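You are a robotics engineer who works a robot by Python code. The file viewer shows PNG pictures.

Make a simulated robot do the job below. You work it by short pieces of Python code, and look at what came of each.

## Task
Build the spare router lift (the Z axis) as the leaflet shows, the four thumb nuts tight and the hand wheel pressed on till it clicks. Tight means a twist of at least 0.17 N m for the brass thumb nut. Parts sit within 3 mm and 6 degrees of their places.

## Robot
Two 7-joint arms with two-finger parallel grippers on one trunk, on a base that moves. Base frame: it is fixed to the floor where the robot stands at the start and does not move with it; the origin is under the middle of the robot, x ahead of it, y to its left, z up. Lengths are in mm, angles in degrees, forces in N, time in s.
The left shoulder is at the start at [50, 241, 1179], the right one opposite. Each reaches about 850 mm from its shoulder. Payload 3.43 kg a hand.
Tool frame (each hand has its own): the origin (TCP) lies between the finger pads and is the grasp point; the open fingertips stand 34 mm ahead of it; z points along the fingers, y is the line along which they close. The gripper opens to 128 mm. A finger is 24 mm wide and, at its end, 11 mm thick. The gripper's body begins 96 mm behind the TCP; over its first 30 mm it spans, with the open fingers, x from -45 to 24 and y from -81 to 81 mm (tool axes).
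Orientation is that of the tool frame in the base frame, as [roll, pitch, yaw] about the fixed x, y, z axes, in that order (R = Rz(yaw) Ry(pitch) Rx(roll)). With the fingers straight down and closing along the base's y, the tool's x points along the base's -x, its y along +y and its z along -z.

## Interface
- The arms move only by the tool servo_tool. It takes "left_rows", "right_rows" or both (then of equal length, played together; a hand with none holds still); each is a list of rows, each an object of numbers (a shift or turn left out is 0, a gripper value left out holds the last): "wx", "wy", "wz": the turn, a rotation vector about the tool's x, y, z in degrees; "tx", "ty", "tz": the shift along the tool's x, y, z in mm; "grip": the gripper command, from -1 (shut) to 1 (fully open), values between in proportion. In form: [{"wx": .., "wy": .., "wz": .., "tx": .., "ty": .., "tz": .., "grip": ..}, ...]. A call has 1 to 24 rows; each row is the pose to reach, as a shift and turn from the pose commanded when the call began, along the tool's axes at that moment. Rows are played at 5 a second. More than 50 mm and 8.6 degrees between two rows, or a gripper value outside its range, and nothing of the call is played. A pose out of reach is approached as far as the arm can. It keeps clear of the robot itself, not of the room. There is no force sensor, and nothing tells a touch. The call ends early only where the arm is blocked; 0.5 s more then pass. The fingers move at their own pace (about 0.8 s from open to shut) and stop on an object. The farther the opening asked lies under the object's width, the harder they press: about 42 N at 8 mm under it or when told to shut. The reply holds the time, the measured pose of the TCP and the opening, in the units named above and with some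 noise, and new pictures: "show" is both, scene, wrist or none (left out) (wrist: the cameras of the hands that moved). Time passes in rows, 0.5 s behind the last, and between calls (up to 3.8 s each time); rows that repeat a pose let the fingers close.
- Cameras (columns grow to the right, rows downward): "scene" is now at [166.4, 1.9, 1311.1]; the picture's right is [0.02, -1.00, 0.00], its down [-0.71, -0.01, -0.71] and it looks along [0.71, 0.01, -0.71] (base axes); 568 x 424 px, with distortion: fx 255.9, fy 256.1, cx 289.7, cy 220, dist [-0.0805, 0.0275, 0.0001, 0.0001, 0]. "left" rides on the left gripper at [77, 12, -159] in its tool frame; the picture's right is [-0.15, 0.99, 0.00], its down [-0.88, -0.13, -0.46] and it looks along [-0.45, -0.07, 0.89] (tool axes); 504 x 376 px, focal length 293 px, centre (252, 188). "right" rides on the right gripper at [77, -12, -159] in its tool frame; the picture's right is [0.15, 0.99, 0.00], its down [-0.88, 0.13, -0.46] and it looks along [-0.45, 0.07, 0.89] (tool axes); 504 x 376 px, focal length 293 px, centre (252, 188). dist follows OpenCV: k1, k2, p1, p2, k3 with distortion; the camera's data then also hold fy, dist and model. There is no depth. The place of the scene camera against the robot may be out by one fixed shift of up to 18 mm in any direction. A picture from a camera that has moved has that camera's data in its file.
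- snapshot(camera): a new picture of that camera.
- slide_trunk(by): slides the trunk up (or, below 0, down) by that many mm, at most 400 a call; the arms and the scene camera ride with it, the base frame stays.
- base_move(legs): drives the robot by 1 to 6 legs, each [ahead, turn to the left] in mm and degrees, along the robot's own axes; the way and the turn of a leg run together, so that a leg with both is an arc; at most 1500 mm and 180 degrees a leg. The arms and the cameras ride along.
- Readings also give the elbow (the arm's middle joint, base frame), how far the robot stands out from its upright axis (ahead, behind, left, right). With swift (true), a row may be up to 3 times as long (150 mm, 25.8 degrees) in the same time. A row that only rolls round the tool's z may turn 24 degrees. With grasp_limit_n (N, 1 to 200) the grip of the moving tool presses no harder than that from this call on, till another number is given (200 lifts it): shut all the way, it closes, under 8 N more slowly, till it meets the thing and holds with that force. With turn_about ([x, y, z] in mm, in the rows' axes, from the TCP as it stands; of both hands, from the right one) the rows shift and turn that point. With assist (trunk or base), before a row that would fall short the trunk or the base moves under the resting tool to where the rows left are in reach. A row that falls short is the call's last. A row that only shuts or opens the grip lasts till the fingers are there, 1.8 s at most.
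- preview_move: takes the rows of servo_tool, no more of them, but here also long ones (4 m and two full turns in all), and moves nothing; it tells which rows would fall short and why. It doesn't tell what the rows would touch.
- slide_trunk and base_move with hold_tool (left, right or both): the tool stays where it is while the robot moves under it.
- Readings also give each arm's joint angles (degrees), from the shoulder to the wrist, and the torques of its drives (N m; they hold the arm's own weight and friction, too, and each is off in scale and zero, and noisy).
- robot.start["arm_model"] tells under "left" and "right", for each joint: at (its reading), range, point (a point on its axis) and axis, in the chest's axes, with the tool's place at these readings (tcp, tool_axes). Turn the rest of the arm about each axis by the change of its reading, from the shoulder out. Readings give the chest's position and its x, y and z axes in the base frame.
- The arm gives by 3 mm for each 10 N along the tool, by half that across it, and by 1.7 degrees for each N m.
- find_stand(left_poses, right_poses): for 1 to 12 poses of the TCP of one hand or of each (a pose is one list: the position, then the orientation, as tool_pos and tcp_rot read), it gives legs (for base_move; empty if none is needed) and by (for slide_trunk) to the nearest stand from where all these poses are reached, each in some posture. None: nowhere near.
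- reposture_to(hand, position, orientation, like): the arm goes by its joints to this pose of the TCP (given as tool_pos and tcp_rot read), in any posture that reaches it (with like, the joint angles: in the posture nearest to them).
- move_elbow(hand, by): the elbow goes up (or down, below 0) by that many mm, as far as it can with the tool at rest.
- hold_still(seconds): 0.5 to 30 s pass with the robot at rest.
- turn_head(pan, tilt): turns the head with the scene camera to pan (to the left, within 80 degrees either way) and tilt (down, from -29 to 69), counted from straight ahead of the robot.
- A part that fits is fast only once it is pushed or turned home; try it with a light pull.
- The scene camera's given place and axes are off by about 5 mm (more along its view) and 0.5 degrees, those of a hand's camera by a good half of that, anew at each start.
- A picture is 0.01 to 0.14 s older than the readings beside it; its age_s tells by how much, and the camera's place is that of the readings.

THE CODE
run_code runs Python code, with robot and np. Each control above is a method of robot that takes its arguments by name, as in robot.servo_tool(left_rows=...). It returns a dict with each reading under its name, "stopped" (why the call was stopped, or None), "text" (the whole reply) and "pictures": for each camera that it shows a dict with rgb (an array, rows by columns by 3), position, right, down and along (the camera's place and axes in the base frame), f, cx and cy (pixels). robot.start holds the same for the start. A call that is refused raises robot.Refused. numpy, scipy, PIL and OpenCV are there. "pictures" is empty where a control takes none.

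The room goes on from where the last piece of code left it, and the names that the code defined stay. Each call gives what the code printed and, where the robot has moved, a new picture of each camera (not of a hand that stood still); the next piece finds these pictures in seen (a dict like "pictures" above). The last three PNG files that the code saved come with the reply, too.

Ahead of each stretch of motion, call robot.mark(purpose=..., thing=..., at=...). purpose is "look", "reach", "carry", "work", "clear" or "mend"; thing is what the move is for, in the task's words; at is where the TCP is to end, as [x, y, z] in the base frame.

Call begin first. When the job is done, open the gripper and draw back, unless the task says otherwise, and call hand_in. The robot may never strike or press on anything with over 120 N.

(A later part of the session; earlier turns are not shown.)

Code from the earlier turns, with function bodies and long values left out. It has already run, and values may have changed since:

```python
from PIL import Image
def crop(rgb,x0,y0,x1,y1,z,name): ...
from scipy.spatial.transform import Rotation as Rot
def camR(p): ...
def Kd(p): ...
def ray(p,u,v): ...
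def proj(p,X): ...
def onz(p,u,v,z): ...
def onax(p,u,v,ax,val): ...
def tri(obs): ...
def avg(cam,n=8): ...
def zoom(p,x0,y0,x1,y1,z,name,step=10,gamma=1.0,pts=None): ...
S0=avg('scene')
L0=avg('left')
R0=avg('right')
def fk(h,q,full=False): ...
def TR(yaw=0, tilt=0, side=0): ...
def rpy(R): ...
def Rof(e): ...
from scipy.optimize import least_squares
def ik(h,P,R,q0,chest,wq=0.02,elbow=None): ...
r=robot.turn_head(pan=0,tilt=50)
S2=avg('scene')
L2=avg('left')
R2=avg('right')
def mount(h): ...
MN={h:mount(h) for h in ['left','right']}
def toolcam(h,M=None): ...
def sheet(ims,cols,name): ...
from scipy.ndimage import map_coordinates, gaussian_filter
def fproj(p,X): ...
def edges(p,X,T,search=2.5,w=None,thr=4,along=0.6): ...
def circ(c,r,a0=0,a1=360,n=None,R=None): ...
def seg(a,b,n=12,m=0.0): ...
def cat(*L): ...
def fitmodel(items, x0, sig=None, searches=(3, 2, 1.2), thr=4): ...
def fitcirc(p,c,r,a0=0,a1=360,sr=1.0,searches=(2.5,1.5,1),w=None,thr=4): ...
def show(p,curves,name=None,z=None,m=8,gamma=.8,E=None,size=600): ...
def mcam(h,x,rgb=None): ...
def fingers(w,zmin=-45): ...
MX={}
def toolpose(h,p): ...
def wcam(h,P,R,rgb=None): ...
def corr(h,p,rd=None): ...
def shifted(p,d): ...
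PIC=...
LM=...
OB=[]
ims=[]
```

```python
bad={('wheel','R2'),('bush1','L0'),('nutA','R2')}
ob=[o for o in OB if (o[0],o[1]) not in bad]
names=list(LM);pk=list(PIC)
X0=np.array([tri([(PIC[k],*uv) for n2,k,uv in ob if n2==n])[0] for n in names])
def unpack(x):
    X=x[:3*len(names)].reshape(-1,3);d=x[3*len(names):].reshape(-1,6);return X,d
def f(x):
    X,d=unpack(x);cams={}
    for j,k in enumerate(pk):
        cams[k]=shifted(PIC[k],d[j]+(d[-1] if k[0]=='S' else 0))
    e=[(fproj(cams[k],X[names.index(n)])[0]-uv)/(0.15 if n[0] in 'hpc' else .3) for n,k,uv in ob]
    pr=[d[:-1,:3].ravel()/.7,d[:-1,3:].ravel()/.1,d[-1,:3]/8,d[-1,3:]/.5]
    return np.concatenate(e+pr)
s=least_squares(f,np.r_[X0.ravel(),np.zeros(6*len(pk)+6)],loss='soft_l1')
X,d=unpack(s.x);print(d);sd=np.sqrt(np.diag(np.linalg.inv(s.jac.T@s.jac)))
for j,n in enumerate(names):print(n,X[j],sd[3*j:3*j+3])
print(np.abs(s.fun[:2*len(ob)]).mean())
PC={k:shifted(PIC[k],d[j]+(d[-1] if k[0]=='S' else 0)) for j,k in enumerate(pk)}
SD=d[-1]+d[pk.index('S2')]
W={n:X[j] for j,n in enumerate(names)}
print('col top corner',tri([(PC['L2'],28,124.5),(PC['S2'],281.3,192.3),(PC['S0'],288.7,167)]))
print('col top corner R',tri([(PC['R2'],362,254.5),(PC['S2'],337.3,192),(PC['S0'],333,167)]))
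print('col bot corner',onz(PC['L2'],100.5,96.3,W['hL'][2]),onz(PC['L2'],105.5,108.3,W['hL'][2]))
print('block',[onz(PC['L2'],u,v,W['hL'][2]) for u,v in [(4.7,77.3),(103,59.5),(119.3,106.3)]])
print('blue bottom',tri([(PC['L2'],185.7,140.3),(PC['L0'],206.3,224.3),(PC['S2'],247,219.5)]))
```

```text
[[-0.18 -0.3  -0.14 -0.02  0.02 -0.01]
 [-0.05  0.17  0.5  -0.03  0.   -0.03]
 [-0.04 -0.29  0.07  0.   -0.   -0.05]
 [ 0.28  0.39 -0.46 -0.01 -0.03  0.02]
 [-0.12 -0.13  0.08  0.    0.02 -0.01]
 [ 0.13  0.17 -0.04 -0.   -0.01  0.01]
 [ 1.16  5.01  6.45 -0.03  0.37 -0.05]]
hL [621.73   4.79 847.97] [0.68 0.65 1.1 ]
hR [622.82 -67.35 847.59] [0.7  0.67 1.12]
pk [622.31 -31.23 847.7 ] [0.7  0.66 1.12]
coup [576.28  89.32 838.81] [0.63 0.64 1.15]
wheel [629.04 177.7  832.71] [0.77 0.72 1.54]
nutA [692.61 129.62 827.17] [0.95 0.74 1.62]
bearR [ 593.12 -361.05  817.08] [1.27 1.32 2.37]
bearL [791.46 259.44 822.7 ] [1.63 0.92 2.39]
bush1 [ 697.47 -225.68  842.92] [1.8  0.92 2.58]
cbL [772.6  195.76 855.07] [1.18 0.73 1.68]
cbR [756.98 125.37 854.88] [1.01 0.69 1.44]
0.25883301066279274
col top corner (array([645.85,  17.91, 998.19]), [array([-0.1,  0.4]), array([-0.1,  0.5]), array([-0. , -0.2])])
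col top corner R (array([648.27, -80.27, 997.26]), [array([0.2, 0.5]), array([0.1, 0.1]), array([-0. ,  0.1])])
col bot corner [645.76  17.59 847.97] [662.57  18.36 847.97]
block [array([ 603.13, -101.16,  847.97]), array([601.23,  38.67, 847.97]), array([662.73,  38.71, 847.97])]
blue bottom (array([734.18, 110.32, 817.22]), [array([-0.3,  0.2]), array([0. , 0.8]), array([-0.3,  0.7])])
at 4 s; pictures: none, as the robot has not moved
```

```python
def par(R):
    a=Rot.from_matrix(R@np.diag([-1.,1,-1])).as_euler('ZYX',degrees=True);return np.array([a[0],-a[1],a[2]])
CMD={'left':np.r_[681.6,225.0,1108.3,0.0,0,0],'right':np.r_[554.8,-203.0,1067.2,0.0,0,0]}
print(PC['L2']['P'],par(PC['L2']['R']),PC['R2']['P'],par(PC['R2']['R']))
for h,k in (('left','L2'),('right','R2')): CMD[h]=np.r_[PC[k]['P'],par(PIC[k]['R'])]
GR={'left':1.,'right':1.}
LOG=[];LAST={'r':r}
def g4(w): return float(np.clip(w/64.-1,-1,1))   # reading width -> command
def plan(start,wps,v=45,w=7.5,rad=30,acc=2.5,roll=None):
    pts=[np.array(start,float)]+[np.array(q,float) for q in wps]
    sc=np.array([1,1,1,3,3,3.])
    dense=[pts[0]]
    for i in range(1,len(pts)):
        if i<len(pts)-1:
            a,b,c=pts[i-1],pts[i],pts[i+1];la=np.linalg.norm((b-a)*sc)+1e-9;lc=np.linalg.norm((c-b)*sc)+1e-9
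            ri=rad[i-1] if np.ndim(rad) else rad
            p0=b+(a-b)*min(ri/la,.5);p2=b+(c-b)*min(ri/lc,.5)
            dense+=list(np.linspace(dense[-1],p0,20)[1:])
            dense+=[(1-t)**2*p0+2*t*(1-t)*b+t*t*p2 for t in np.linspace(0,1,16)[1:]]
        else: dense+=list(np.linspace(dense[-1],pts[i],20)[1:])
    D=np.array(dense);Rs=Rot.from_matrix([TR(*d[3:]) for d in D])
    dl=np.linalg.norm(np.diff(D[:,:3],axis=0),axis=1);da=np.degrees((Rs[:-1].inv()*Rs[1:]).magnitude())
    cost=np.r_[0,np.cumsum(np.maximum(dl/v,da/w)+1e-9)];T=cost[-1]
    n=max(1,int(np.ceil(T+acc))) if T>acc else max(1,int(np.ceil(2*np.sqrt(T*acc))))
    ta=min(acc,n/2.);t=np.linspace(0,n,n*20+1);vel=np.minimum(1,np.minimum(t,n-t)/ta+1e-6) if ta>0 else np.ones_like(t)
    s_=np.r_[0,np.cumsum((vel[1:]+vel[:-1])/2)];s_=s_/s_[-1]*T
    return np.array([[np.interp(x,cost,D[:,j]) for j in range(6)] for x in s_[20::20]])
def mkrows(c0,Q,G=None):
    R0_=TR(*c0[3:]);rows=[]
    for i,q in enumerate(Q):
        t=R0_.T@(q[:3]-c0[:3]);wv=Rot.from_matrix(R0_.T@TR(*q[3:])).as_rotvec(degrees=True)
        d=dict(tx=t[0],ty=t[1],tz=t[2],wx=wv[0],wy=wv[1],wz=wv[2])
        if G is not None and G[i] is not None:d['grip']=G[i]
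        rows.append({k:round(float(v),4) for k,v in d.items()})
    return rows
VIEW={}
def play(Qs,Gs={},verbose=True,**kw):
    # Qs: {hand: array of poses}
    n=max(len(Q) for Q in Qs.values())
    Qs={h:np.vstack([Q]+[Q[-1:]]*(n-len(Q))) for h,Q in Qs.items()}
    Gs={h:list(G)+[None]*(n-len(G)) for h,G in Gs.items() if G is not None}
    k=int(np.ceil(n/24));b=[round(i*n/k) for i in range(k+1)]
    for a,e in zip(b[:-1],b[1:]):
        args={h+'_rows':mkrows(CMD[h],Q[a:e],Gs[h][a:e] if h in Gs else None) for h,Q in Qs.items()}
        rd=robot.servo_tool(**args,**kw);LAST['r']=rd
        if rd['stopped'] or 'short' in rd['text']:
            print('!!',rd['text']);raise RuntimeError('stopped')
        for h,Q in Qs.items():CMD[h]=Q[e-1].copy()
    for h in Qs:
        p=avg(h,4);V=corr(h,p,rd);V['cmd']=CMD[h].copy();V['w']=rd[h+'_gripper_width'];V['q']=np.array(rd[h+'_joint angles']);V['tau']=np.array(rd[h+'_joint torques']);V['chest']=np.array(rd['chest position'])
        V['Pc']=toolpose(h,p)[0];V['Pr']=np.array(rd[h+'_tool_pos']);V['clock']=rd['clock']
        VIEW[h]=V;LOG.append(V)
        if verbose: print(h,'#%d'%(len(LOG)-1),'t',rd['clock'],'cmd',CMD[h],'dev',V['Pr']-CMD[h][:3],V['Pc']-CMD[h][:3],(par(V['R'])-CMD[h][3:]+180)%360-180,'w',V['w'],'\n   q',V['q'],'tau',V['tau'],'elb',rd[h+'_elbow'],'chest',rd['chest position'])
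    return rd
def check(h,Q):
    idx=np.unique(np.linspace(0,len(Q)-1,min(24,len(Q))).round().astype(int))
    t=robot.preview_move(**{h+'_rows':mkrows(CMD[h],Q[idx])})['text']
    if 'every row' not in t: print(t)
    return 'every row' in t
def go(h,wps,grip=None,gat=0.0,chk=True,v=45,w=7.5,rad=30,acc=2.5,**kw):
    if np.ndim(wps)==1:wps=[wps]
    Q=plan(CMD[h],wps,v,w,rad,acc)
    if chk and not check(h,Q): raise RuntimeError('unreachable')
    G=None
    if grip is not None:
        G=[None]*len(Q);G[min(len(Q)-1,int(gat*len(Q)))]=grip
    return play({h:Q},{h:G},**kw)
def grip(h,g,**kw): return play({h:CMD[h][None]},{h:[g]},**kw)
def at(P,yaw,tilt,off=(0,0,0),side=0):
    # pose that puts the tool-frame point off at P
    return np.r_[np.array(P,float)-TR(yaw,tilt,side)@np.array(off,float),yaw,tilt,side]
CORN=np.array([12.,0,34])
def up(q,dz,dx=0,dy=0): return np.array(q,float)+[dx,dy,dz,0,0,0]
bR=np.array([592,-359.6,815.])
q=at(bR+[-4,0,25],0,20,CORN);print(q)
robot.mark(purpose='reach',thing='first bearing',at=list(at(bR+[-4,0,2.5],0,20,CORN)[:3]))
go('right',[up(q,60),q],grip=g4(42),rad=60)
```

```text
[ 681.47  224.97 1108.57] [-0.07  0.01  0.04] [ 554.7  -203.19 1066.96] [-0.23  0.02 -0.06]
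[ 587.65 -359.6   876.05    0.     20.      0.  ]
right #0 t 6.4 cmd [ 587.65 -359.6   876.05    0.     20.      0.  ] dev [ 0.85  0.4  -0.75] [-0.93  1.1  -0.92] [-0.1  -0.13  0.25] w 42.1 
   q [  68.9   81.1  -84.2  122.7 -115.4   64.8 -133.1] tau [ 6.77  2.06  5.73  1.56 -0.49 -0.16  0.07] elb [277.0, -545.6, 1159.4] chest [164.2, 0.2, 1179.5]
at 6 s; pictures: scene, right
```

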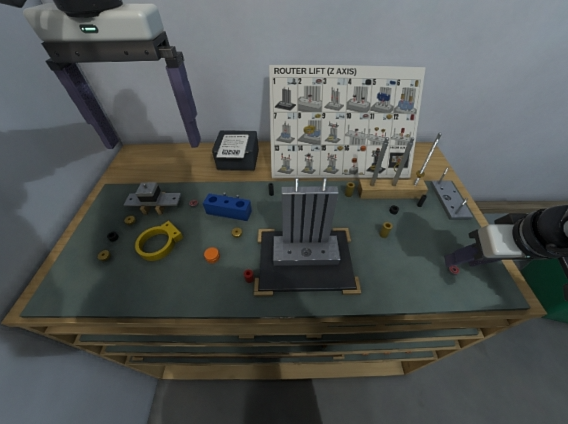

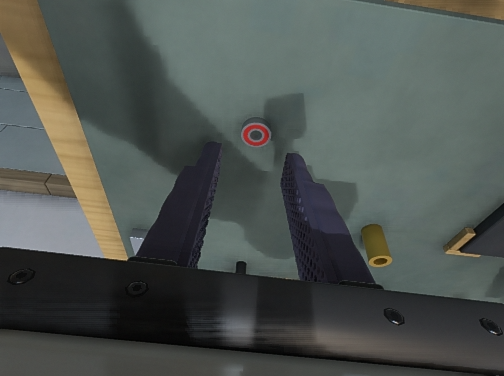

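```python
V=VIEW['right']
items=[((lambda x,p=p:mcam('right',x,p['rgb'])),lambda x,w=w:fingers(w+x[6])) for p,w in [(R0,128.1),(R2,128.1),(V,V['w'])]]
x,i=fitmodel(items,MX['right'],[4,4,4,.3,.3,.3,2],(2,1.5,1));print(x,i['mad'],i['n'],i['sd'])
x2,i=fitmodel([(mcam('right',MX['right'],V['rgb']),lambda x:fingers(x[0]))],[46]);print(x2,i['mad'])
ims=[show(mcam('right',x,V['rgb']),[fingers(V['w']+x[6])],z=6)]
c=onz(V,256.3,134.6,822);print(c)
for rad in (4,5.8,9.2,11):
    c_,r_,i=fitcirc(V,c,rad,searches=(1.2,1,.8));print(c_,r_,i['mad'],i['n'])
ims.append(show(V,[circ(c_,11),circ(c_-[0,0,7],11,100,260)],z=16))
sheet(ims,2,'a.png')
```

```text
[-2.07  0.11  6.07 -0.14  0.29 -0.17  1.95] 0.21 311 [0.13 0.11 0.17 0.03 0.05 0.03 0.07]
[44.54] 0.28
[ 589.64 -357.73  822.  ]
[ 590.07 -358.22  822.  ] 4.315530137841081 0.05 48
[ 590.13 -358.19  822.  ] 5.9968666135734905 0.04 48
[ 590.15 -358.22  822.  ] 9.244289714195816 0.07 48
[ 589.22 -357.71  822.  ] 10.114658186088658 0.21 48
at 6 s; pictures: a.png
```

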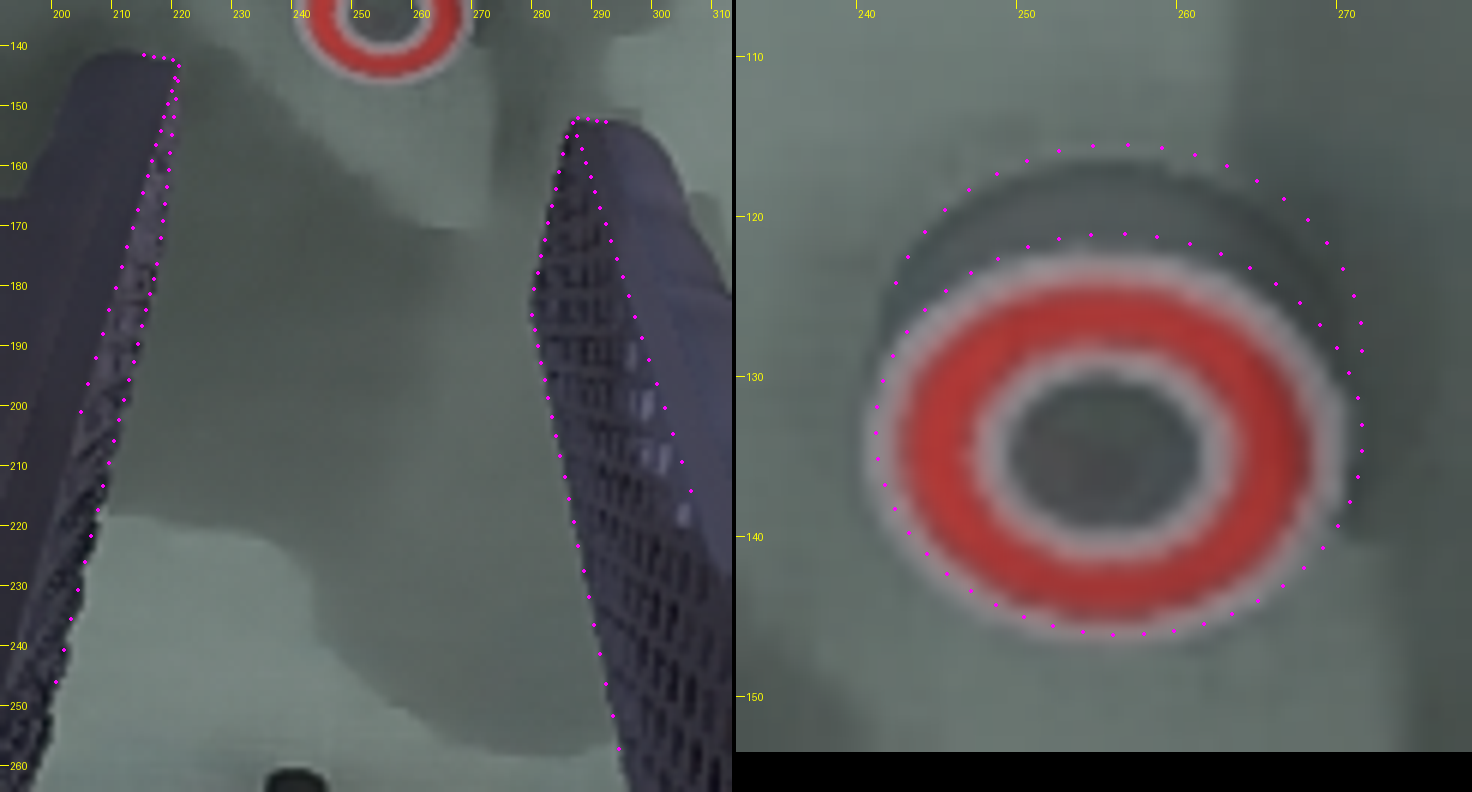

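```python
def fingers2(w,hw=12,toe=0,zmin=-45):
    L=[]
    for s in (-1,1):
        y=s*w/2;y2=y+s*toe*(34-zmin)/100
        L+=[seg([-hw,y,34],[hw,y,34],10,.1),seg([-hw,y,32],[-hw,y2,zmin],20),seg([hw,y,32],[hw,y2,zmin],20),seg([hw,y+s*.8,34],[hw,y+s*4,34],4)]
    return cat(*L)
def mc2(h,x,rgb):
    m=mcam(h,x,rgb);m['f']=292.8*(1+x[9]/100);return m
for sg in ([1e-3,1e-3,1e-3],[1,1e-3,1e-3],[1e-3,2,1e-3],[1e-3,1e-3,2],[1,2,1e-3],[1,2,2]):
    items=[((lambda x,p=p:mc2('right',x,p['rgb'])),lambda x,w=w:fingers2(w+x[6],12+x[7],x[8])) for p,w in [(R0,128.1),(R2,128.1),(V,V['w'])]]
    x,i=fitmodel(items,np.r_[-1,0,4,-.1,.2,-.2,2,0,0,0],[6,6,6,.5,.5,.5,3]+sg,(2,1.5,1));print(x,i['mad'],i['n'],i['sd'])
print(tri([(PC['R0'],136.11,215.02),(PC['R2'],134.0,114.6),(V,*fproj(V,[590.13,-358.2,822])[0])]))
```

```text
[-2.07  0.1   6.08 -0.14  0.28 -0.17  1.95 -0.    0.    0.  ] 0.21 310 [0.13 0.11 0.17 0.03 0.05 0.03 0.07 0.   0.   0.  ]
[-2.39  0.12  6.41 -0.14  0.31 -0.18  1.67 -0.21  0.   -0.  ] 0.11 309 [0.12 0.1  0.17 0.03 0.04 0.03 0.07 0.02 0.   0.  ]
[-1.75  0.06  6.54 -0.16  0.15 -0.17  1.76 -0.    0.22  0.  ] 0.21 311 [0.26 0.11 0.33 0.03 0.1  0.03 0.12 0.   0.13 0.  ]
[-1.7  -0.1  -0.85 -0.07  1.05 -0.19  1.87 -0.    0.    3.38] 0.19 309 [0.16 0.12 1.51 0.03 0.17 0.03 0.07 0.   0.   0.73]
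[-2.15  0.1   6.77 -0.15  0.21 -0.18  1.52 -0.21  0.16  0.  ] 0.11 309 [0.25 0.11 0.32 0.03 0.1  0.03 0.12 0.02 0.13 0.  ]
[-2.16  0.15  6.74 -0.14  0.21 -0.17  1.52 -0.2   0.14  0.  ] 0.12 308 [0.29 0.12 1.74 0.04 0.21 0.03 0.12 0.03 0.13 0.84]
(array([ 590.8 , -359.01,  821.65]), [array([0.3, 0.4]), array([ 0.3, -0.7]), array([-1.2,  0.3])])
at 6 s; pictures: none, as the robot has not moved
```

```python
HW=11.79;GAP=1.67
for h,ps,x0 in [('left',[(L0,128),(L2,128)],[-1,-1,0,-.2,-.1,-.2]),('right',[(R0,128.1),(R2,128.1),(V,V['w'])],[-2.3,.1,6.4,-.14,.3,-.18])]:
    items=[((lambda x,p=p:mcam(h,x,p['rgb'])),lambda x,w=w:fingers2(w+GAP,HW)) for p,w in ps]
    x,i=fitmodel(items,x0,[6,6,6,.5,.5,.5],(2,1.5,1));print(x,i['mad'],i['n'],i['sd']);MX[h]=x
def recam(V,P=None,R=None):
    V.update(wcam(V['h'],V['P'] if P is None else P,V['R'] if R is None else R,V['rgb']));return V
for k in ('L0','L2','R0','R2'): recam(PIC[k])
recam(V);PIC['V0']=V
for k,u,v in [('R0',135.4,215),('R2',133.6,114.4),('V0',255.3,134.9)]:
    p=PIC[k];c,rr,i=fitcirc(p,onz(p,u,v,822),9.2,sr=.3,searches=(1,.8),w=[1,-.5,-.5]);c2,rr2,i2=fitcirc(p,c,9.2,sr=.3,searches=(1,.8),w=[-1,.5,.5]);print(k,c,rr,i['n'],c2,rr2,i2['n'])
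    if i2['n']>i['n']:c=c2
    ob=[o for o in ob if (o[0],o[1])!=('bearR',k)]+[('bearR',k,fproj(p,c)[0])]
c,rr,i=fitcirc(V,onz(V,381,260,846),10.3,sr=.5,searches=(1.5,1));print(c,rr,i['mad']);ob.append(('bush1','V0',fproj(V,c)[0]))
def BA():
    global names,pk,PC,W,SD
    names=sorted({o[0] for o in ob});pk=list(PIC)
    X0=np.array([tri([(PIC[k],*uv) for n2,k,uv in ob if n2==n])[0] for n in names])
    s=least_squares(f,np.r_[X0.ravel(),np.zeros(6*len(pk)+6)],loss='soft_l1')
    X,d=unpack(s.x);print(d);sd=np.sqrt(np.diag(np.linalg.inv(s.jac.T@s.jac)))
    for j,n in enumerate(names):print(n,X[j],sd[3*j:3*j+3])
    print(np.abs(s.fun[:2*len(ob)]).mean())
    PC={k:shifted(PIC[k],d[j]+(d[-1] if k[0]=='S' else 0)) for j,k in enumerate(pk)}
    SD=d[-1]+d[pk.index('S2')];W={n:X[j] for j,n in enumerate(names)}
BA()
```

```text
[-1.03 -1.52  0.56 -0.21 -0.12 -0.24] 0.13 206 [0.13 0.2  0.15 0.04 0.05 0.05]
[-2.38  0.12  6.4  -0.14  0.3  -0.18] 0.11 310 [0.11 0.1  0.12 0.03 0.04 0.03]
R0 [ 589.76 -357.95  822.  ] 9.665641127150753 48 [ 589.76 -357.95  822.  ] 9.2 0
R2 [ 591.24 -359.34  822.  ] 9.508474825941143 48 [ 591.24 -359.34  822.  ] 9.2 0
V0 [ 590.46 -358.2   822.  ] 9.09358338950162 48 [ 590.46 -358.2   822.  ] 9.2 0
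[ 697.43 -220.62  846.  ] 10.608436805029498 0.09
[[-0.23 -0.38  0.03 -0.07  0.02 -0.02]
 [-0.36  0.07  0.85 -0.06  0.05 -0.05]
 [ 0.19  0.04  0.18  0.07 -0.05 -0.03]
 [ 0.35  1.31 -0.62  0.03 -0.03  0.03]
 [-0.05 -0.06  0.01 -0.01  0.01 -0.  ]
 [ 0.07  0.11  0.01 -0.   -0.   -0.  ]
 [ 0.02 -0.55 -0.34 -0.05  0.03 -0.02]
 [ 2.02  8.47  2.78 -0.33  0.27 -0.13]]
bearL [791.77 258.78 820.25] [1.7  0.98 2.48]
bearR [ 592.61 -358.74  818.59] [1.09 0.85 1.74]
bush1 [ 693.84 -223.72  847.63] [1.19 0.91 1.3 ]
cbL [772.77 195.35 852.92] [1.22 0.8  1.72]
cbR [757.07 125.26 853.01] [1.03 0.77 1.43]
coup [577.01  89.44 837.27] [0.62 0.72 1.09]
hL [622.29   5.24 846.4 ] [0.67 0.73 1.05]
hR [623.38 -66.64 846.03] [0.69 0.74 1.06]
nutA [692.99 129.45 825.31] [0.95 0.81 1.62]
pk [622.88 -30.66 846.13] [0.69 0.74 1.06]
wheel [629.66 177.37 830.64] [0.78 0.79 1.57]
0.2957106331189606
at 6 s; pictures: none, as the robot has not moved
```

```python
V0=V
def ccam(V):  # camera placed by the commanded position and measured orientation
    return wcam(V['h'],V['cmd'][:3],V['R'],V['rgb'])
uv=[o[2] for o in ob if o[:2]==('bearR','V0')][0]
b=onz(ccam(V0),*uv,819.5);print(b)
q=at([b[0]-4,b[1],815.5],0,20,CORN)
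go('right',q,v=15)
V=VIEW['right'];V1=V
sheet([zoom(V0,190,80,330,200,5,None,gamma=.7),zoom(V,190,80,330,200,5,None,gamma=.7)],2,'a.png')
```

```text
[ 592.93 -358.69  819.5 ]
right #1 t 7.7 cmd [ 588.57 -358.69  851.55    0.     20.      0.  ] dev [ 0.83 -0.51  0.25] [-2.04  0.78  0.28] [-0.14 -0.1   0.23] w 42.1 
   q [  66.2   79.6  -85.6  121.1 -118.7   62.  -131.7] tau [ 6.57  3.55  5.82  1.45 -0.45 -0.33 -0.1 ] elb [281.1, -544.2, 1150.9] chest [164.2, 0.2, 1179.5]
at 8 s; pictures: scene, right, a.png
```

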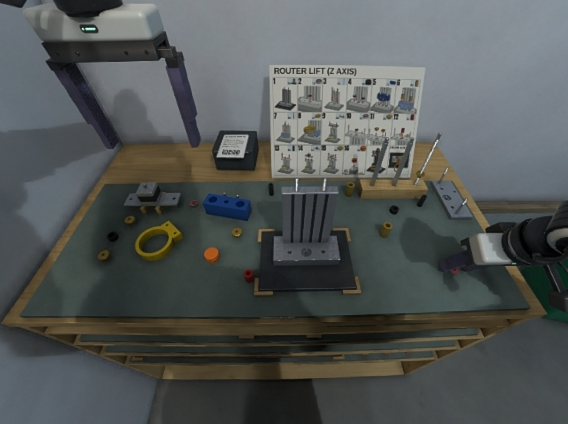

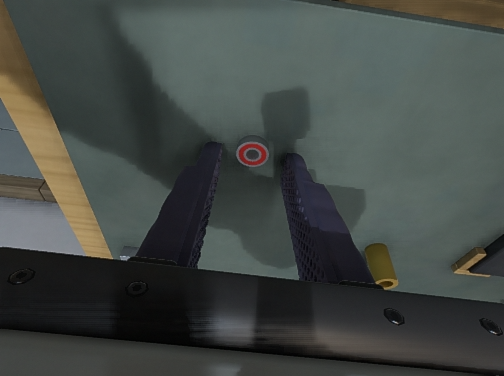

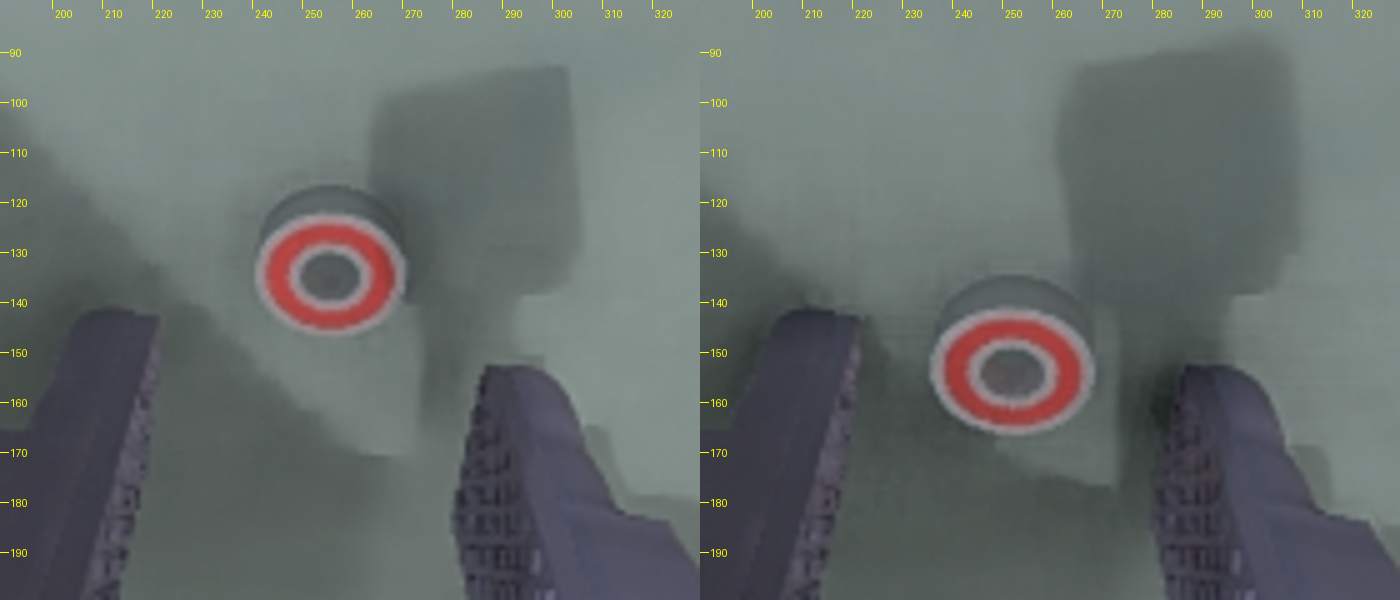

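```python
for VV in (V0,V1):
    p=ccam(VV);c=onz(p,*((255.3,134.9) if VV is V0 else (251.6,154)),819.5)
    c1,r1,i=fitcirc(p,c,9.2,sr=.5,searches=(1,.8),w=[1,-.5,-.5]);c2,r2,i=fitcirc(p,c1,6,sr=.5,searches=(1,.8),w=[-1,.5,.5]);c3,r3,i=fitcirc(p,c1,11,sr=.5,searches=(1,.8),w=[1,0,0]);c4,r4,i4=fitcirc(p,c1,4.3,sr=.5,searches=(1,.8),w=[-1,0,0])
    print(c1,r1,c2,r2,c3,r3,r4)
    x,i=fitmodel([(p,lambda x:circ([c3[0],c3[1],x[0]],r3,120,240))],[812.5],[3],(1.5,1),thr=2);print('bottom',x,i['mad'],i['n'])
print('corner',CMD['right'][:3]+V1['R']@CORN)
Ss=avg('scene');zoom(Ss,425,245,485,290,14,'a.png',gamma=.6)
```

```text
[ 592.93 -358.69  819.5 ] 9.267248225834342 [ 592.9  -358.67  819.5 ] 5.891888894323171 [ 592.86 -358.65  819.5 ] 10.81530140367803 4.4616274890004215
bottom [812.23] 0.05 16
[ 591.87 -359.55  819.5 ] 9.159884214721783 [ 591.89 -359.57  819.5 ] 5.927342108277165 [ 591.89 -359.64  819.5 ] 10.818289994359105 4.382498863063001
bottom [812.38] 0.08 16
corner [ 588.86 -358.56  815.5 ]
at 8 s; pictures: a.png
```

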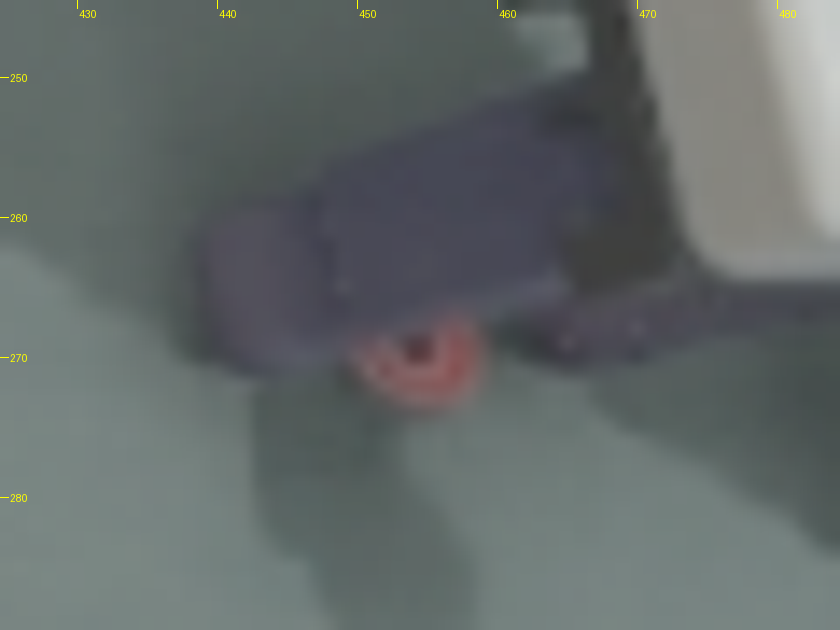

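```python
def jac(V):
    P,R,pts,axs=fk(V['h'],V['q'],True)
    return P,R,pts,axs
def dforce(Va,Vb,off=CORN):
    P,R,pts,axs=jac(Vb);X=P+R@np.array(off)
    J=np.cross(axs,X-pts)/1000.
    sg=np.array([.6,.6,.4,.4,.1,.1,.07]);dt=Vb['tau']-Va['tau']
    F=np.linalg.lstsq(-J/sg[:,None],dt/sg,rcond=None)[0]
    fz=np.linalg.lstsq(-J[:,2:]/sg[:,None],dt/sg,rcond=None)[0]
    return F,fz
go('right',up(CMD['right'],-4,0,-1),v=6,acc=1)
V2=VIEW['right'];print(dforce(V1,V2))
p=ccam(V2);c=onz(p,251.6,157,819.5);print(fitcirc(p,c,9.2,sr=.5,searches=(2,1,.8),w=[1,-.5,-.5])[:2])
sheet([zoom(V1,190,110,330,200,5,None,gamma=.7),zoom(V2,190,110,330,200,5,None,gamma=.7)],2,'a.png')
```

```text
right #2 t 8.4 cmd [ 588.57 -359.69  847.55    0.     20.      0.  ] dev [0.13 1.59 0.35] [-1.41  0.96  0.52] [-0.12 -0.21  0.26] w 42.1 
   q [  65.8   79.5  -85.8  120.8 -119.2   61.4 -131.5] tau [ 6.49  2.14  5.42  1.33 -0.4  -0.35  0.01] elb [281.1, -543.5, 1152.0] chest [164.1, 0.2, 1179.6]
(array([-0.56, -0.41,  1.79]), array([0.77]))
(array([ 591.6 , -360.11,  819.5 ]), np.float64(9.142204661559179))
at 8 s; pictures: scene, right, a.png
```

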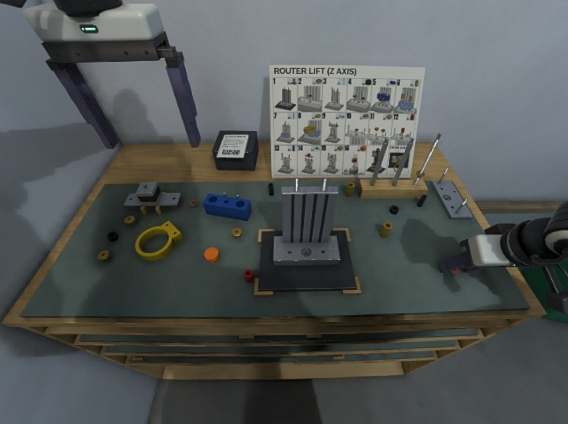

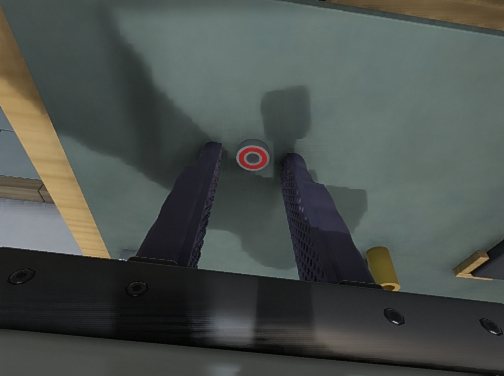

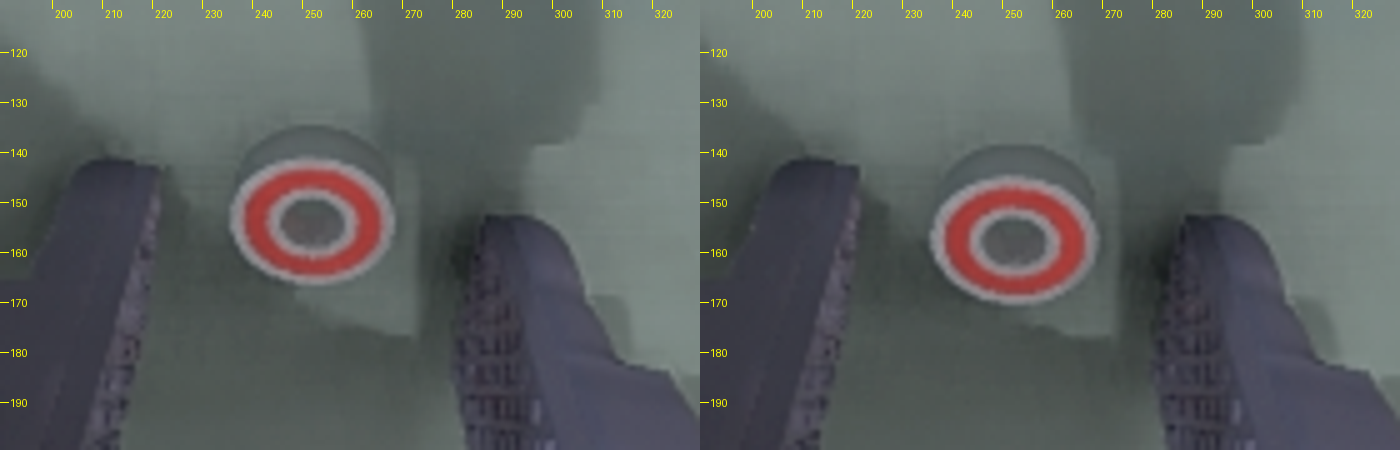

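```python
q=up(CMD['right'],1.5,-0.5,-0.4)
play({'right':np.array([q,q])},{'right':[-1,None]},grasp_limit_n=20)
V3=VIEW['right']
zoom(V3,210,120,300,200,10,'a.png',gamma=.7)
```

```text
right #3 t 9.8 cmd [ 588.07 -360.09  849.05    0.     20.      0.  ] dev [ 0.13  0.29 -0.05] [0.25 2.13 0.26] [-0.09 -0.14  0.17] w 22.4 
   q [  65.8   79.6  -85.7  120.9 -119.1   61.6 -131.6] tau [ 7.32  2.84  5.49  1.53 -0.36 -0.32  0.  ] elb [281.1, -543.5, 1152.0] chest [164.2, 0.1, 1179.5]
at 10 s; pictures: scene, right, a.png
```

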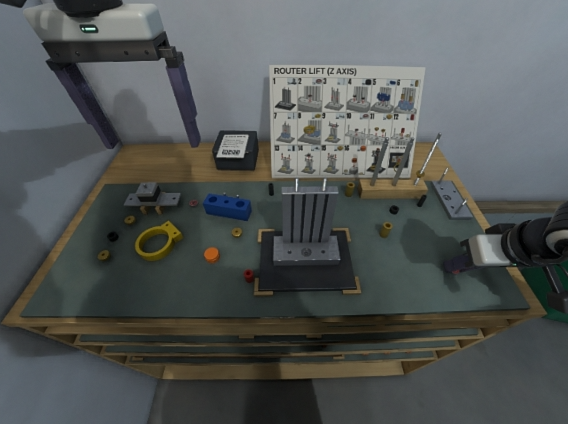

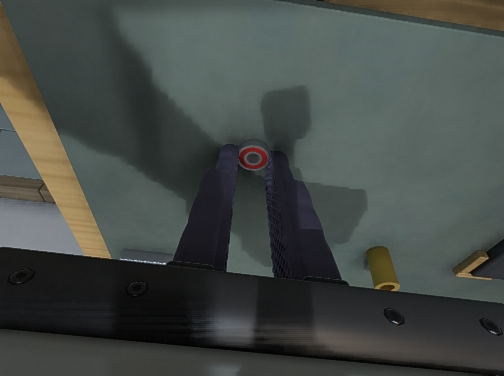

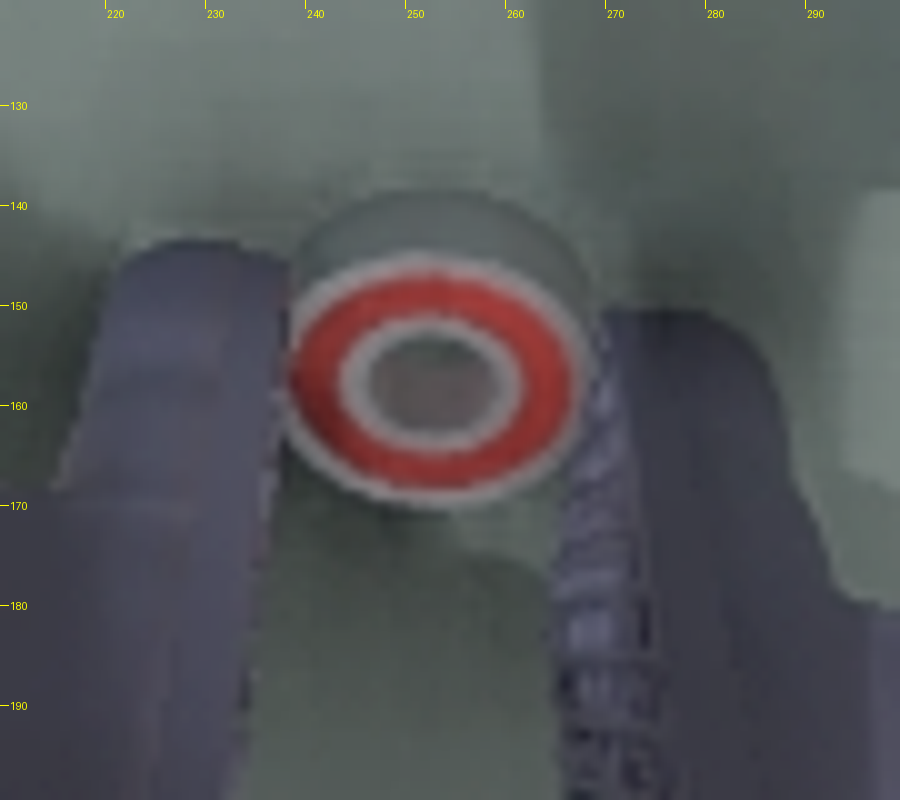

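```python
pkc=np.array([622.9,-30.7,846.])
q=at(pkc+[-4,0,10],0,20,CORN)
robot.mark(purpose='carry',thing='first bearing into the base pocket',at=list(up(q,-9)[:3]))
go('right',[up(CMD['right'],75),up(q,35,-10),q],rad=45)
V4=VIEW['right']
zoom(V4,160,90,350,220,7,'a.png',gamma=.8)
```

```text
right #4 t 12.9 cmd [618.55 -30.7  892.05   0.    20.     0.  ] dev [-1.15  1.6  -1.65] [-1.41  2.39 -0.64] [0.28 0.12 0.42] w 19.6 
   q [  76.6   20.2  -87.9  108.  -122.8   89.9  -93.3] tau [12.69 -1.03  6.35  1.86 -0.47  0.08 -0.04] elb [507.4, -327.0, 1110.9] chest [163.9, -0.1, 1177.5]
at 13 s; pictures: scene, right, a.png
```

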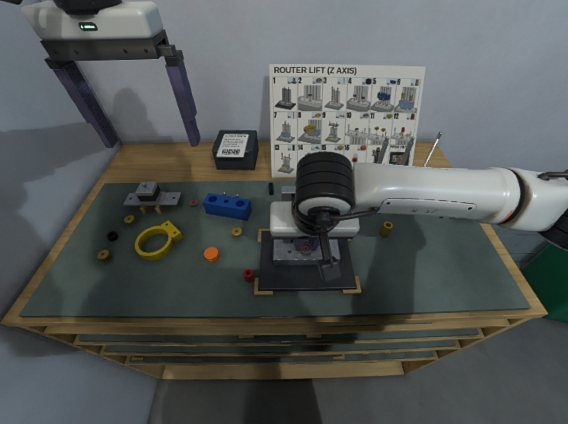

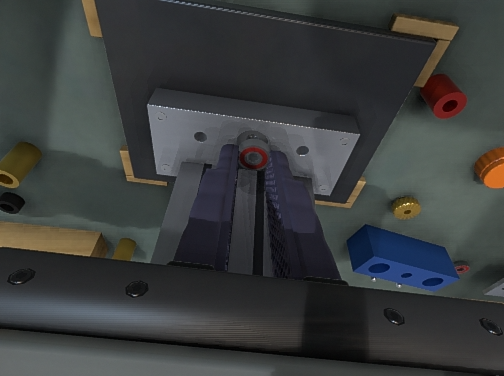

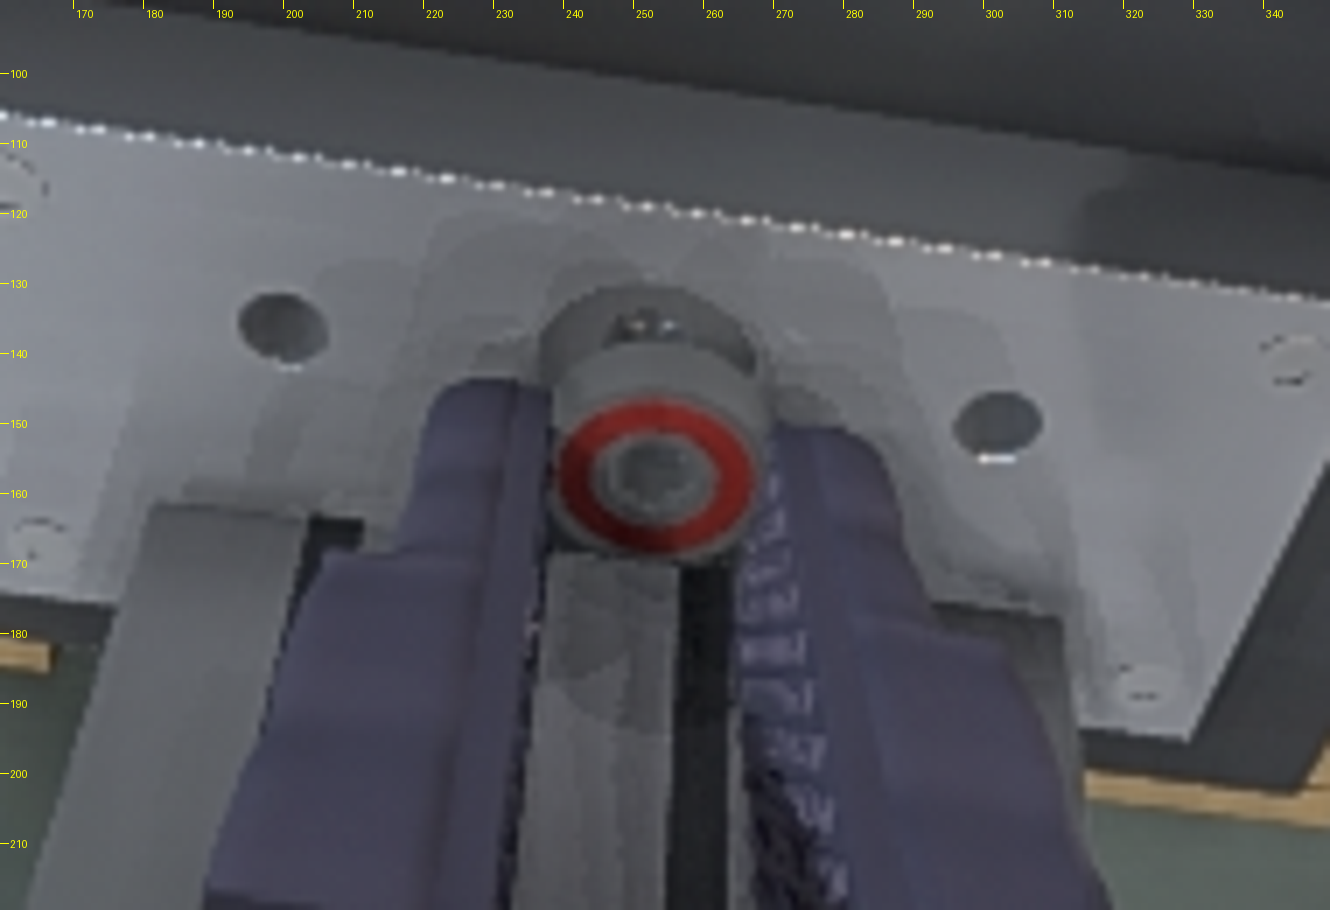

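```python
PIC['V4']=V4
for n,u,v,rad,z,a in [('hR',199.5,136,4.3,846,(0,360)),('hL',301.8,149.6,4.3,846,(0,360)),('coup',451.4,104.2,9.5,837,(0,360)),('cbR',378.5,267.7,10.8,853,(0,360)),('cbL',430.5,279,10.8,853,(0,360))]:
    c,rr,i=fitcirc(V4,onz(V4,u,v,z),rad,*a,sr=.5,searches=(2,1,.8));print(n,c,rr,i['mad']);ob.append((n,'V4',fproj(V4,c)[0]))
c,rr,i=fitcirc(V4,[622,-31,846],11.3,100,260,sr=.2);print('pk',c,rr,i['mad'])
BA()
Ls=corr('left',avg('left'))
Ss=avg('scene')
sheet([zoom(Ls,20,50,110,120,8,None,gamma=.7),zoom(Ss,280,230,335,272,13,None,gamma=.6)],2,'a.png')
```

```text
hR [622.38 -66.01 846.  ] 4.2669315034686885 0.1
hL [621.27   5.85 846.  ] 4.238838379974698 0.12
coup [575.77  90.28 837.  ] 9.432825167771066 0.05
cbR [754.88 125.62 853.  ] 10.584226620875334 0.06
cbL [770.57 195.69 853.  ] 10.468081453889306 0.07
pk [621.75 -30.15 846.  ] 11.235000558315804 0.12
[[-0.35 -0.34  0.01 -0.07  0.05 -0.01]
 [-0.54  0.11  0.83 -0.06  0.08 -0.03]
 [ 0.1   0.11  0.2   0.07 -0.04 -0.01]
 [ 0.21  1.32 -0.51  0.04 -0.01  0.05]
 [-0.06 -0.07  0.03 -0.01  0.01 -0.  ]
 [ 0.07  0.11 -0.01 -0.    0.   -0.  ]
 [-0.05 -0.4  -0.41 -0.05  0.03 -0.01]
 [ 0.64 -0.25  0.    0.   -0.06 -0.09]
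 [ 2.15  8.59  3.06 -0.33  0.32 -0.12]]
bearL [791.3  258.88 820.18] [1.38 0.84 1.78]
bearR [ 592.37 -358.56  818.69] [1.   0.73 1.6 ]
bush1 [ 693.64 -223.57  847.59] [1.13 0.77 1.27]
cbL [772.3  195.47 852.95] [0.9  0.65 0.94]
cbR [756.7  125.39 852.86] [0.83 0.6  0.87]
coup [576.61  89.57 837.48] [0.57 0.56 0.75]
hL [621.94   5.34 846.43] [0.61 0.55 0.77]
hR [623.08 -66.47 846.15] [0.62 0.56 0.8 ]
nutA [692.57 129.57 825.34] [0.87 0.66 1.29]
pk [622.55 -30.53 846.2 ] [0.63 0.57 0.81]
wheel [629.24 177.45 830.74] [0.72 0.65 1.25]
0.2877336815072854
at 13 s; pictures: a.png
```

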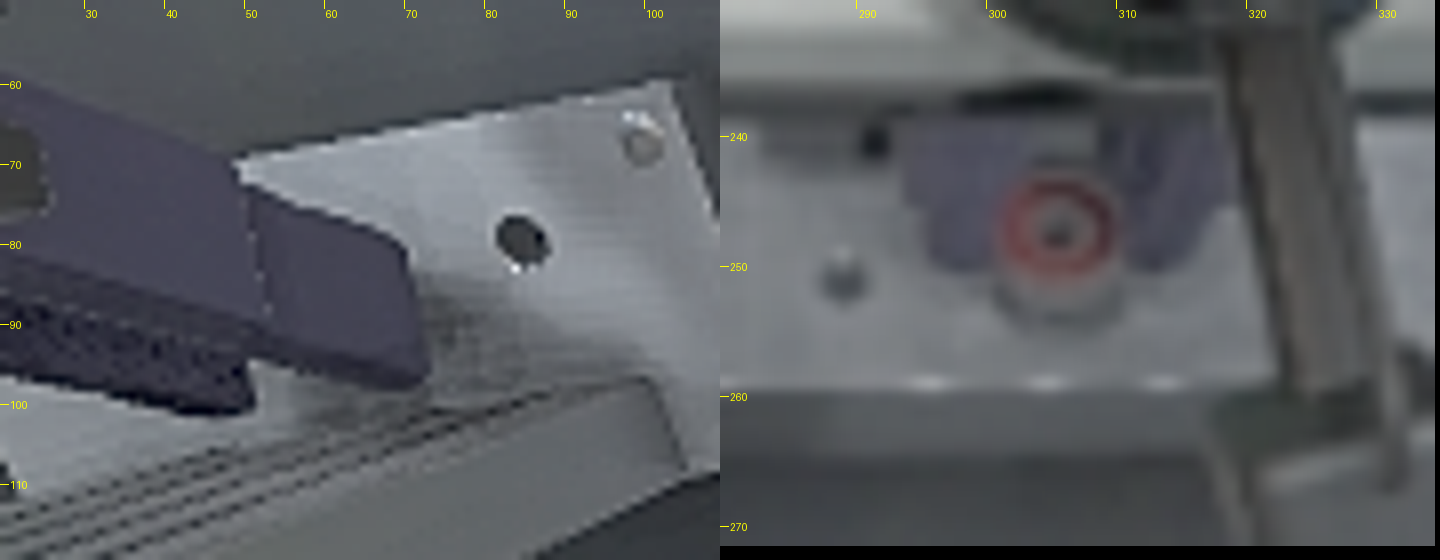

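```python
BC=np.array([622.5,-30.55,846.25]);BYAW=0.9
def B(x,y,z): return BC+Rot.from_euler('z',BYAW,degrees=True).apply([x,y,z])
def locate(V,curves,searches=(2.5,1.5,1),sr=0.06):
    x,i=fitmodel([((lambda x:shifted(V,x)),(lambda x,c=c:c)) for c in curves],np.zeros(6),[2,2,2,sr,sr,sr],searches)
    print('locate',x,'mad',i['mad'],'n',i['n'],'sd',i['sd'][:3]);return shifted(V,x)
holes=[circ(B(0,36,0),4.25),circ(B(0,-36,0),4.25)]
def intool(V,X): return V['R'].T@(np.array(X)-V['P'])
def fromtool(V,x): return V['P']+V['R']@np.array(x,float)
def redring(p,c):
    c1,r1,i=fitcirc(p,c,9.2,sr=.3,searches=(1.5,.8),w=[1,-.5,-.5]);c2,r2,i=fitcirc(p,c1,5.9,sr=.3,searches=(1,.8),w=[-1,.5,.5]);print('ring',c1,r1,c2,r2);return (c1+c2)/2
p=ccam(V3);c=redring(p,onz(p,252.3,157.6,819.3));bt=intool(p,c);print(bt)
Vl=locate(V4,holes);c=redring(Vl,fromtool(Vl,bt));print('bearing top',c,'corner',fromtool(Vl,CORN),'pocket',B(0,0,0))
d=B(0,0,7+0.8)-c;print(d)
go('right',CMD['right']+np.r_[d,0,0,0],v=6,acc=1.5)
V5=VIEW['right'];Vl=locate(V5,holes);c=redring(Vl,fromtool(Vl,bt));print('bearing top',c-B(0,0,7),'corner',fromtool(Vl,CORN),dforce(V4,V5))
show(Vl,holes+[circ(B(0,0,0),11.25,n=24)],'a.png',z=10,m=15)
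```

```text
ring [ 592.5  -360.21  819.3 ] 9.222144525483168 [ 592.54 -360.26  819.3 ] 5.972657979379996
[ 5.93 -0.22 29.49]
locate [ 0.44 -0.5   0.5  -0.   -0.01  0.01] mad 0.11 n 96 sd [0.21 0.22 0.21]
ring [622.24 -29.01 861.7 ] 9.287854864437803 [622.25 -29.06 861.7 ] 5.927310381996467
bearing top [622.25 -29.04 861.7 ] corner [618.16 -28.95 855.38] pocket [622.5  -30.55 846.25]
[ 0.25 -1.51 -7.65]
right #5 t 13.8 cmd [618.8  -32.21 884.4    0.    20.     0.  ] dev [ 0.6   0.01 -0.6 ] [-1.03  1.01  0.04] [0.23 0.13 0.43] w 19.6 
   q [  76.    20.5  -88.6  107.9 -123.6   89.2  -93.3] tau [12.14 -1.93  6.16  1.55 -0.57 -0.12  0.04] elb [505.5, -329.5, 1105.8] chest [163.8, -0.2, 1177.5]
locate [-0.77  0.44  0.09 -0.02 -0.01  0.03] mad 0.08 n 96 sd [0.2  0.22 0.2 ]
ring [622.38 -31.07 854.5 ] 9.289800272360857 [622.39 -31.12 854.5 ] 5.922971821588627
bearing top [-0.11 -0.54  1.25] corner [618.28 -31.   848.18] (array([-0.87, -0.88,  1.59]), array([0.05]))
at 14 s; pictures: scene, right, a.png
```

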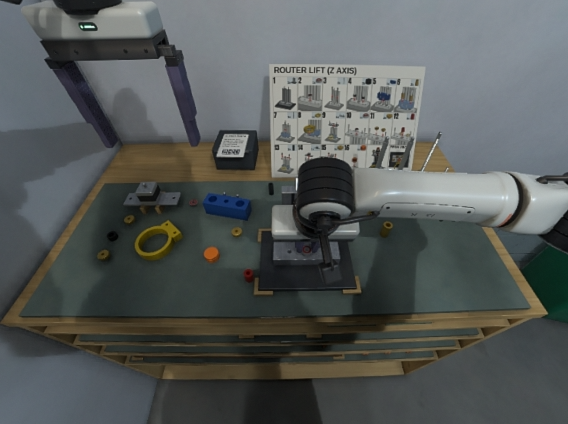

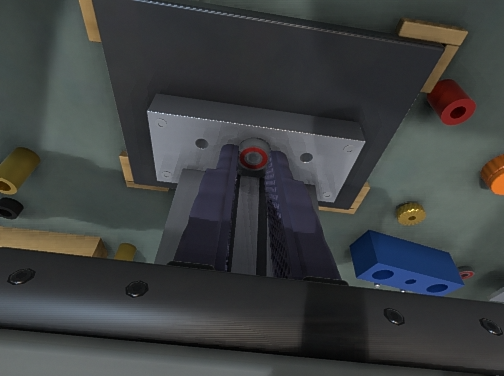

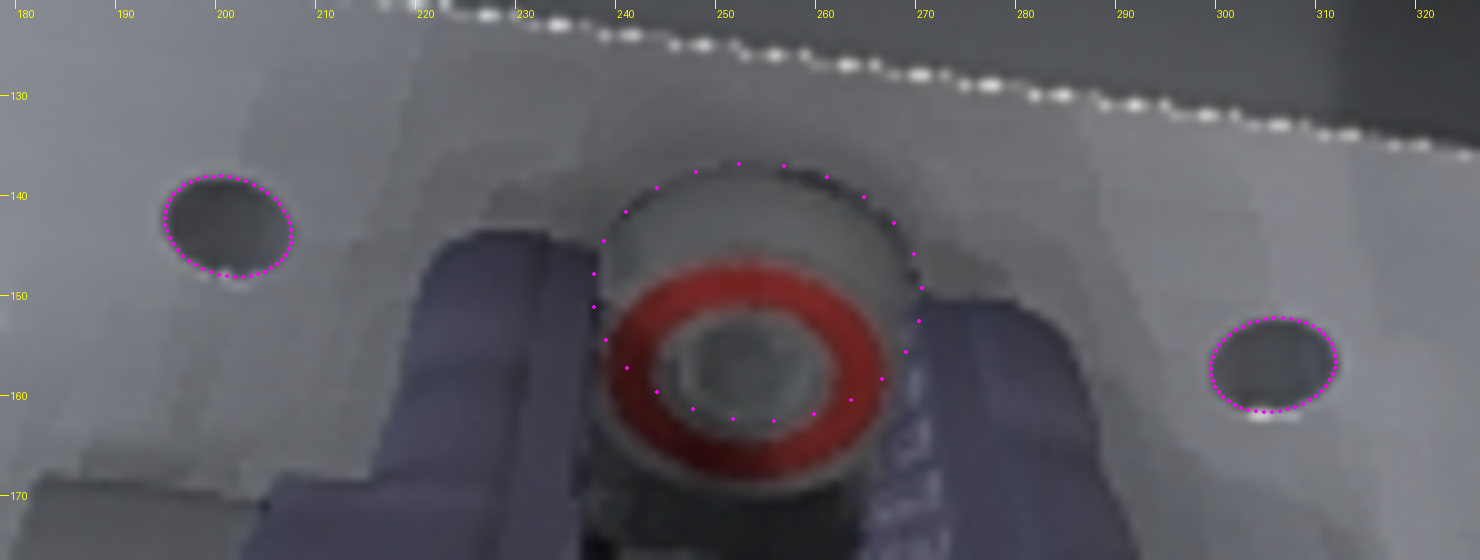

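```python
go('right',up(CMD['right'],-2.4,0.1,0.5),v=6,acc=1)
V6=VIEW['right'];Vl=locate(V6,holes);c=redring(Vl,fromtool(Vl,bt));print('bearing top',c-B(0,0,7),'corner',fromtool(Vl,CORN),dforce(V5,V6))
show(Vl,holes+[circ(B(0,0,0),11.25,n=24)],'a.png',z=10,m=15)
```

```text
right #6 t 14.6 cmd [618.9  -31.71 882.     0.    20.     0.  ] dev [-0.    0.31  0.9 ] [-0.45  0.86  0.92] [0.33 0.13 0.37] w 19.6 
   q [  75.9   20.5  -88.7  107.8 -123.8   89.   -93.3] tau [11.56 -2.2   5.77  1.72 -0.5  -0.11  0.02] elb [505.5, -329.5, 1105.8] chest [163.8, -0.2, 1177.5]
locate [-0.78  0.1  -0.26  0.03 -0.   -0.03] mad 0.08 n 96 sd [0.2  0.22 0.19]
ring [622.44 -30.87 852.93] 9.286851731045159 [622.45 -30.93 852.93] 5.936376362028594
bearing top [-0.06 -0.35 -0.32] corner [618.34 -30.8  846.61] (array([ 0.1 , -0.04,  0.9 ]), array([1.03]))
at 15 s; pictures: scene, a.png
```

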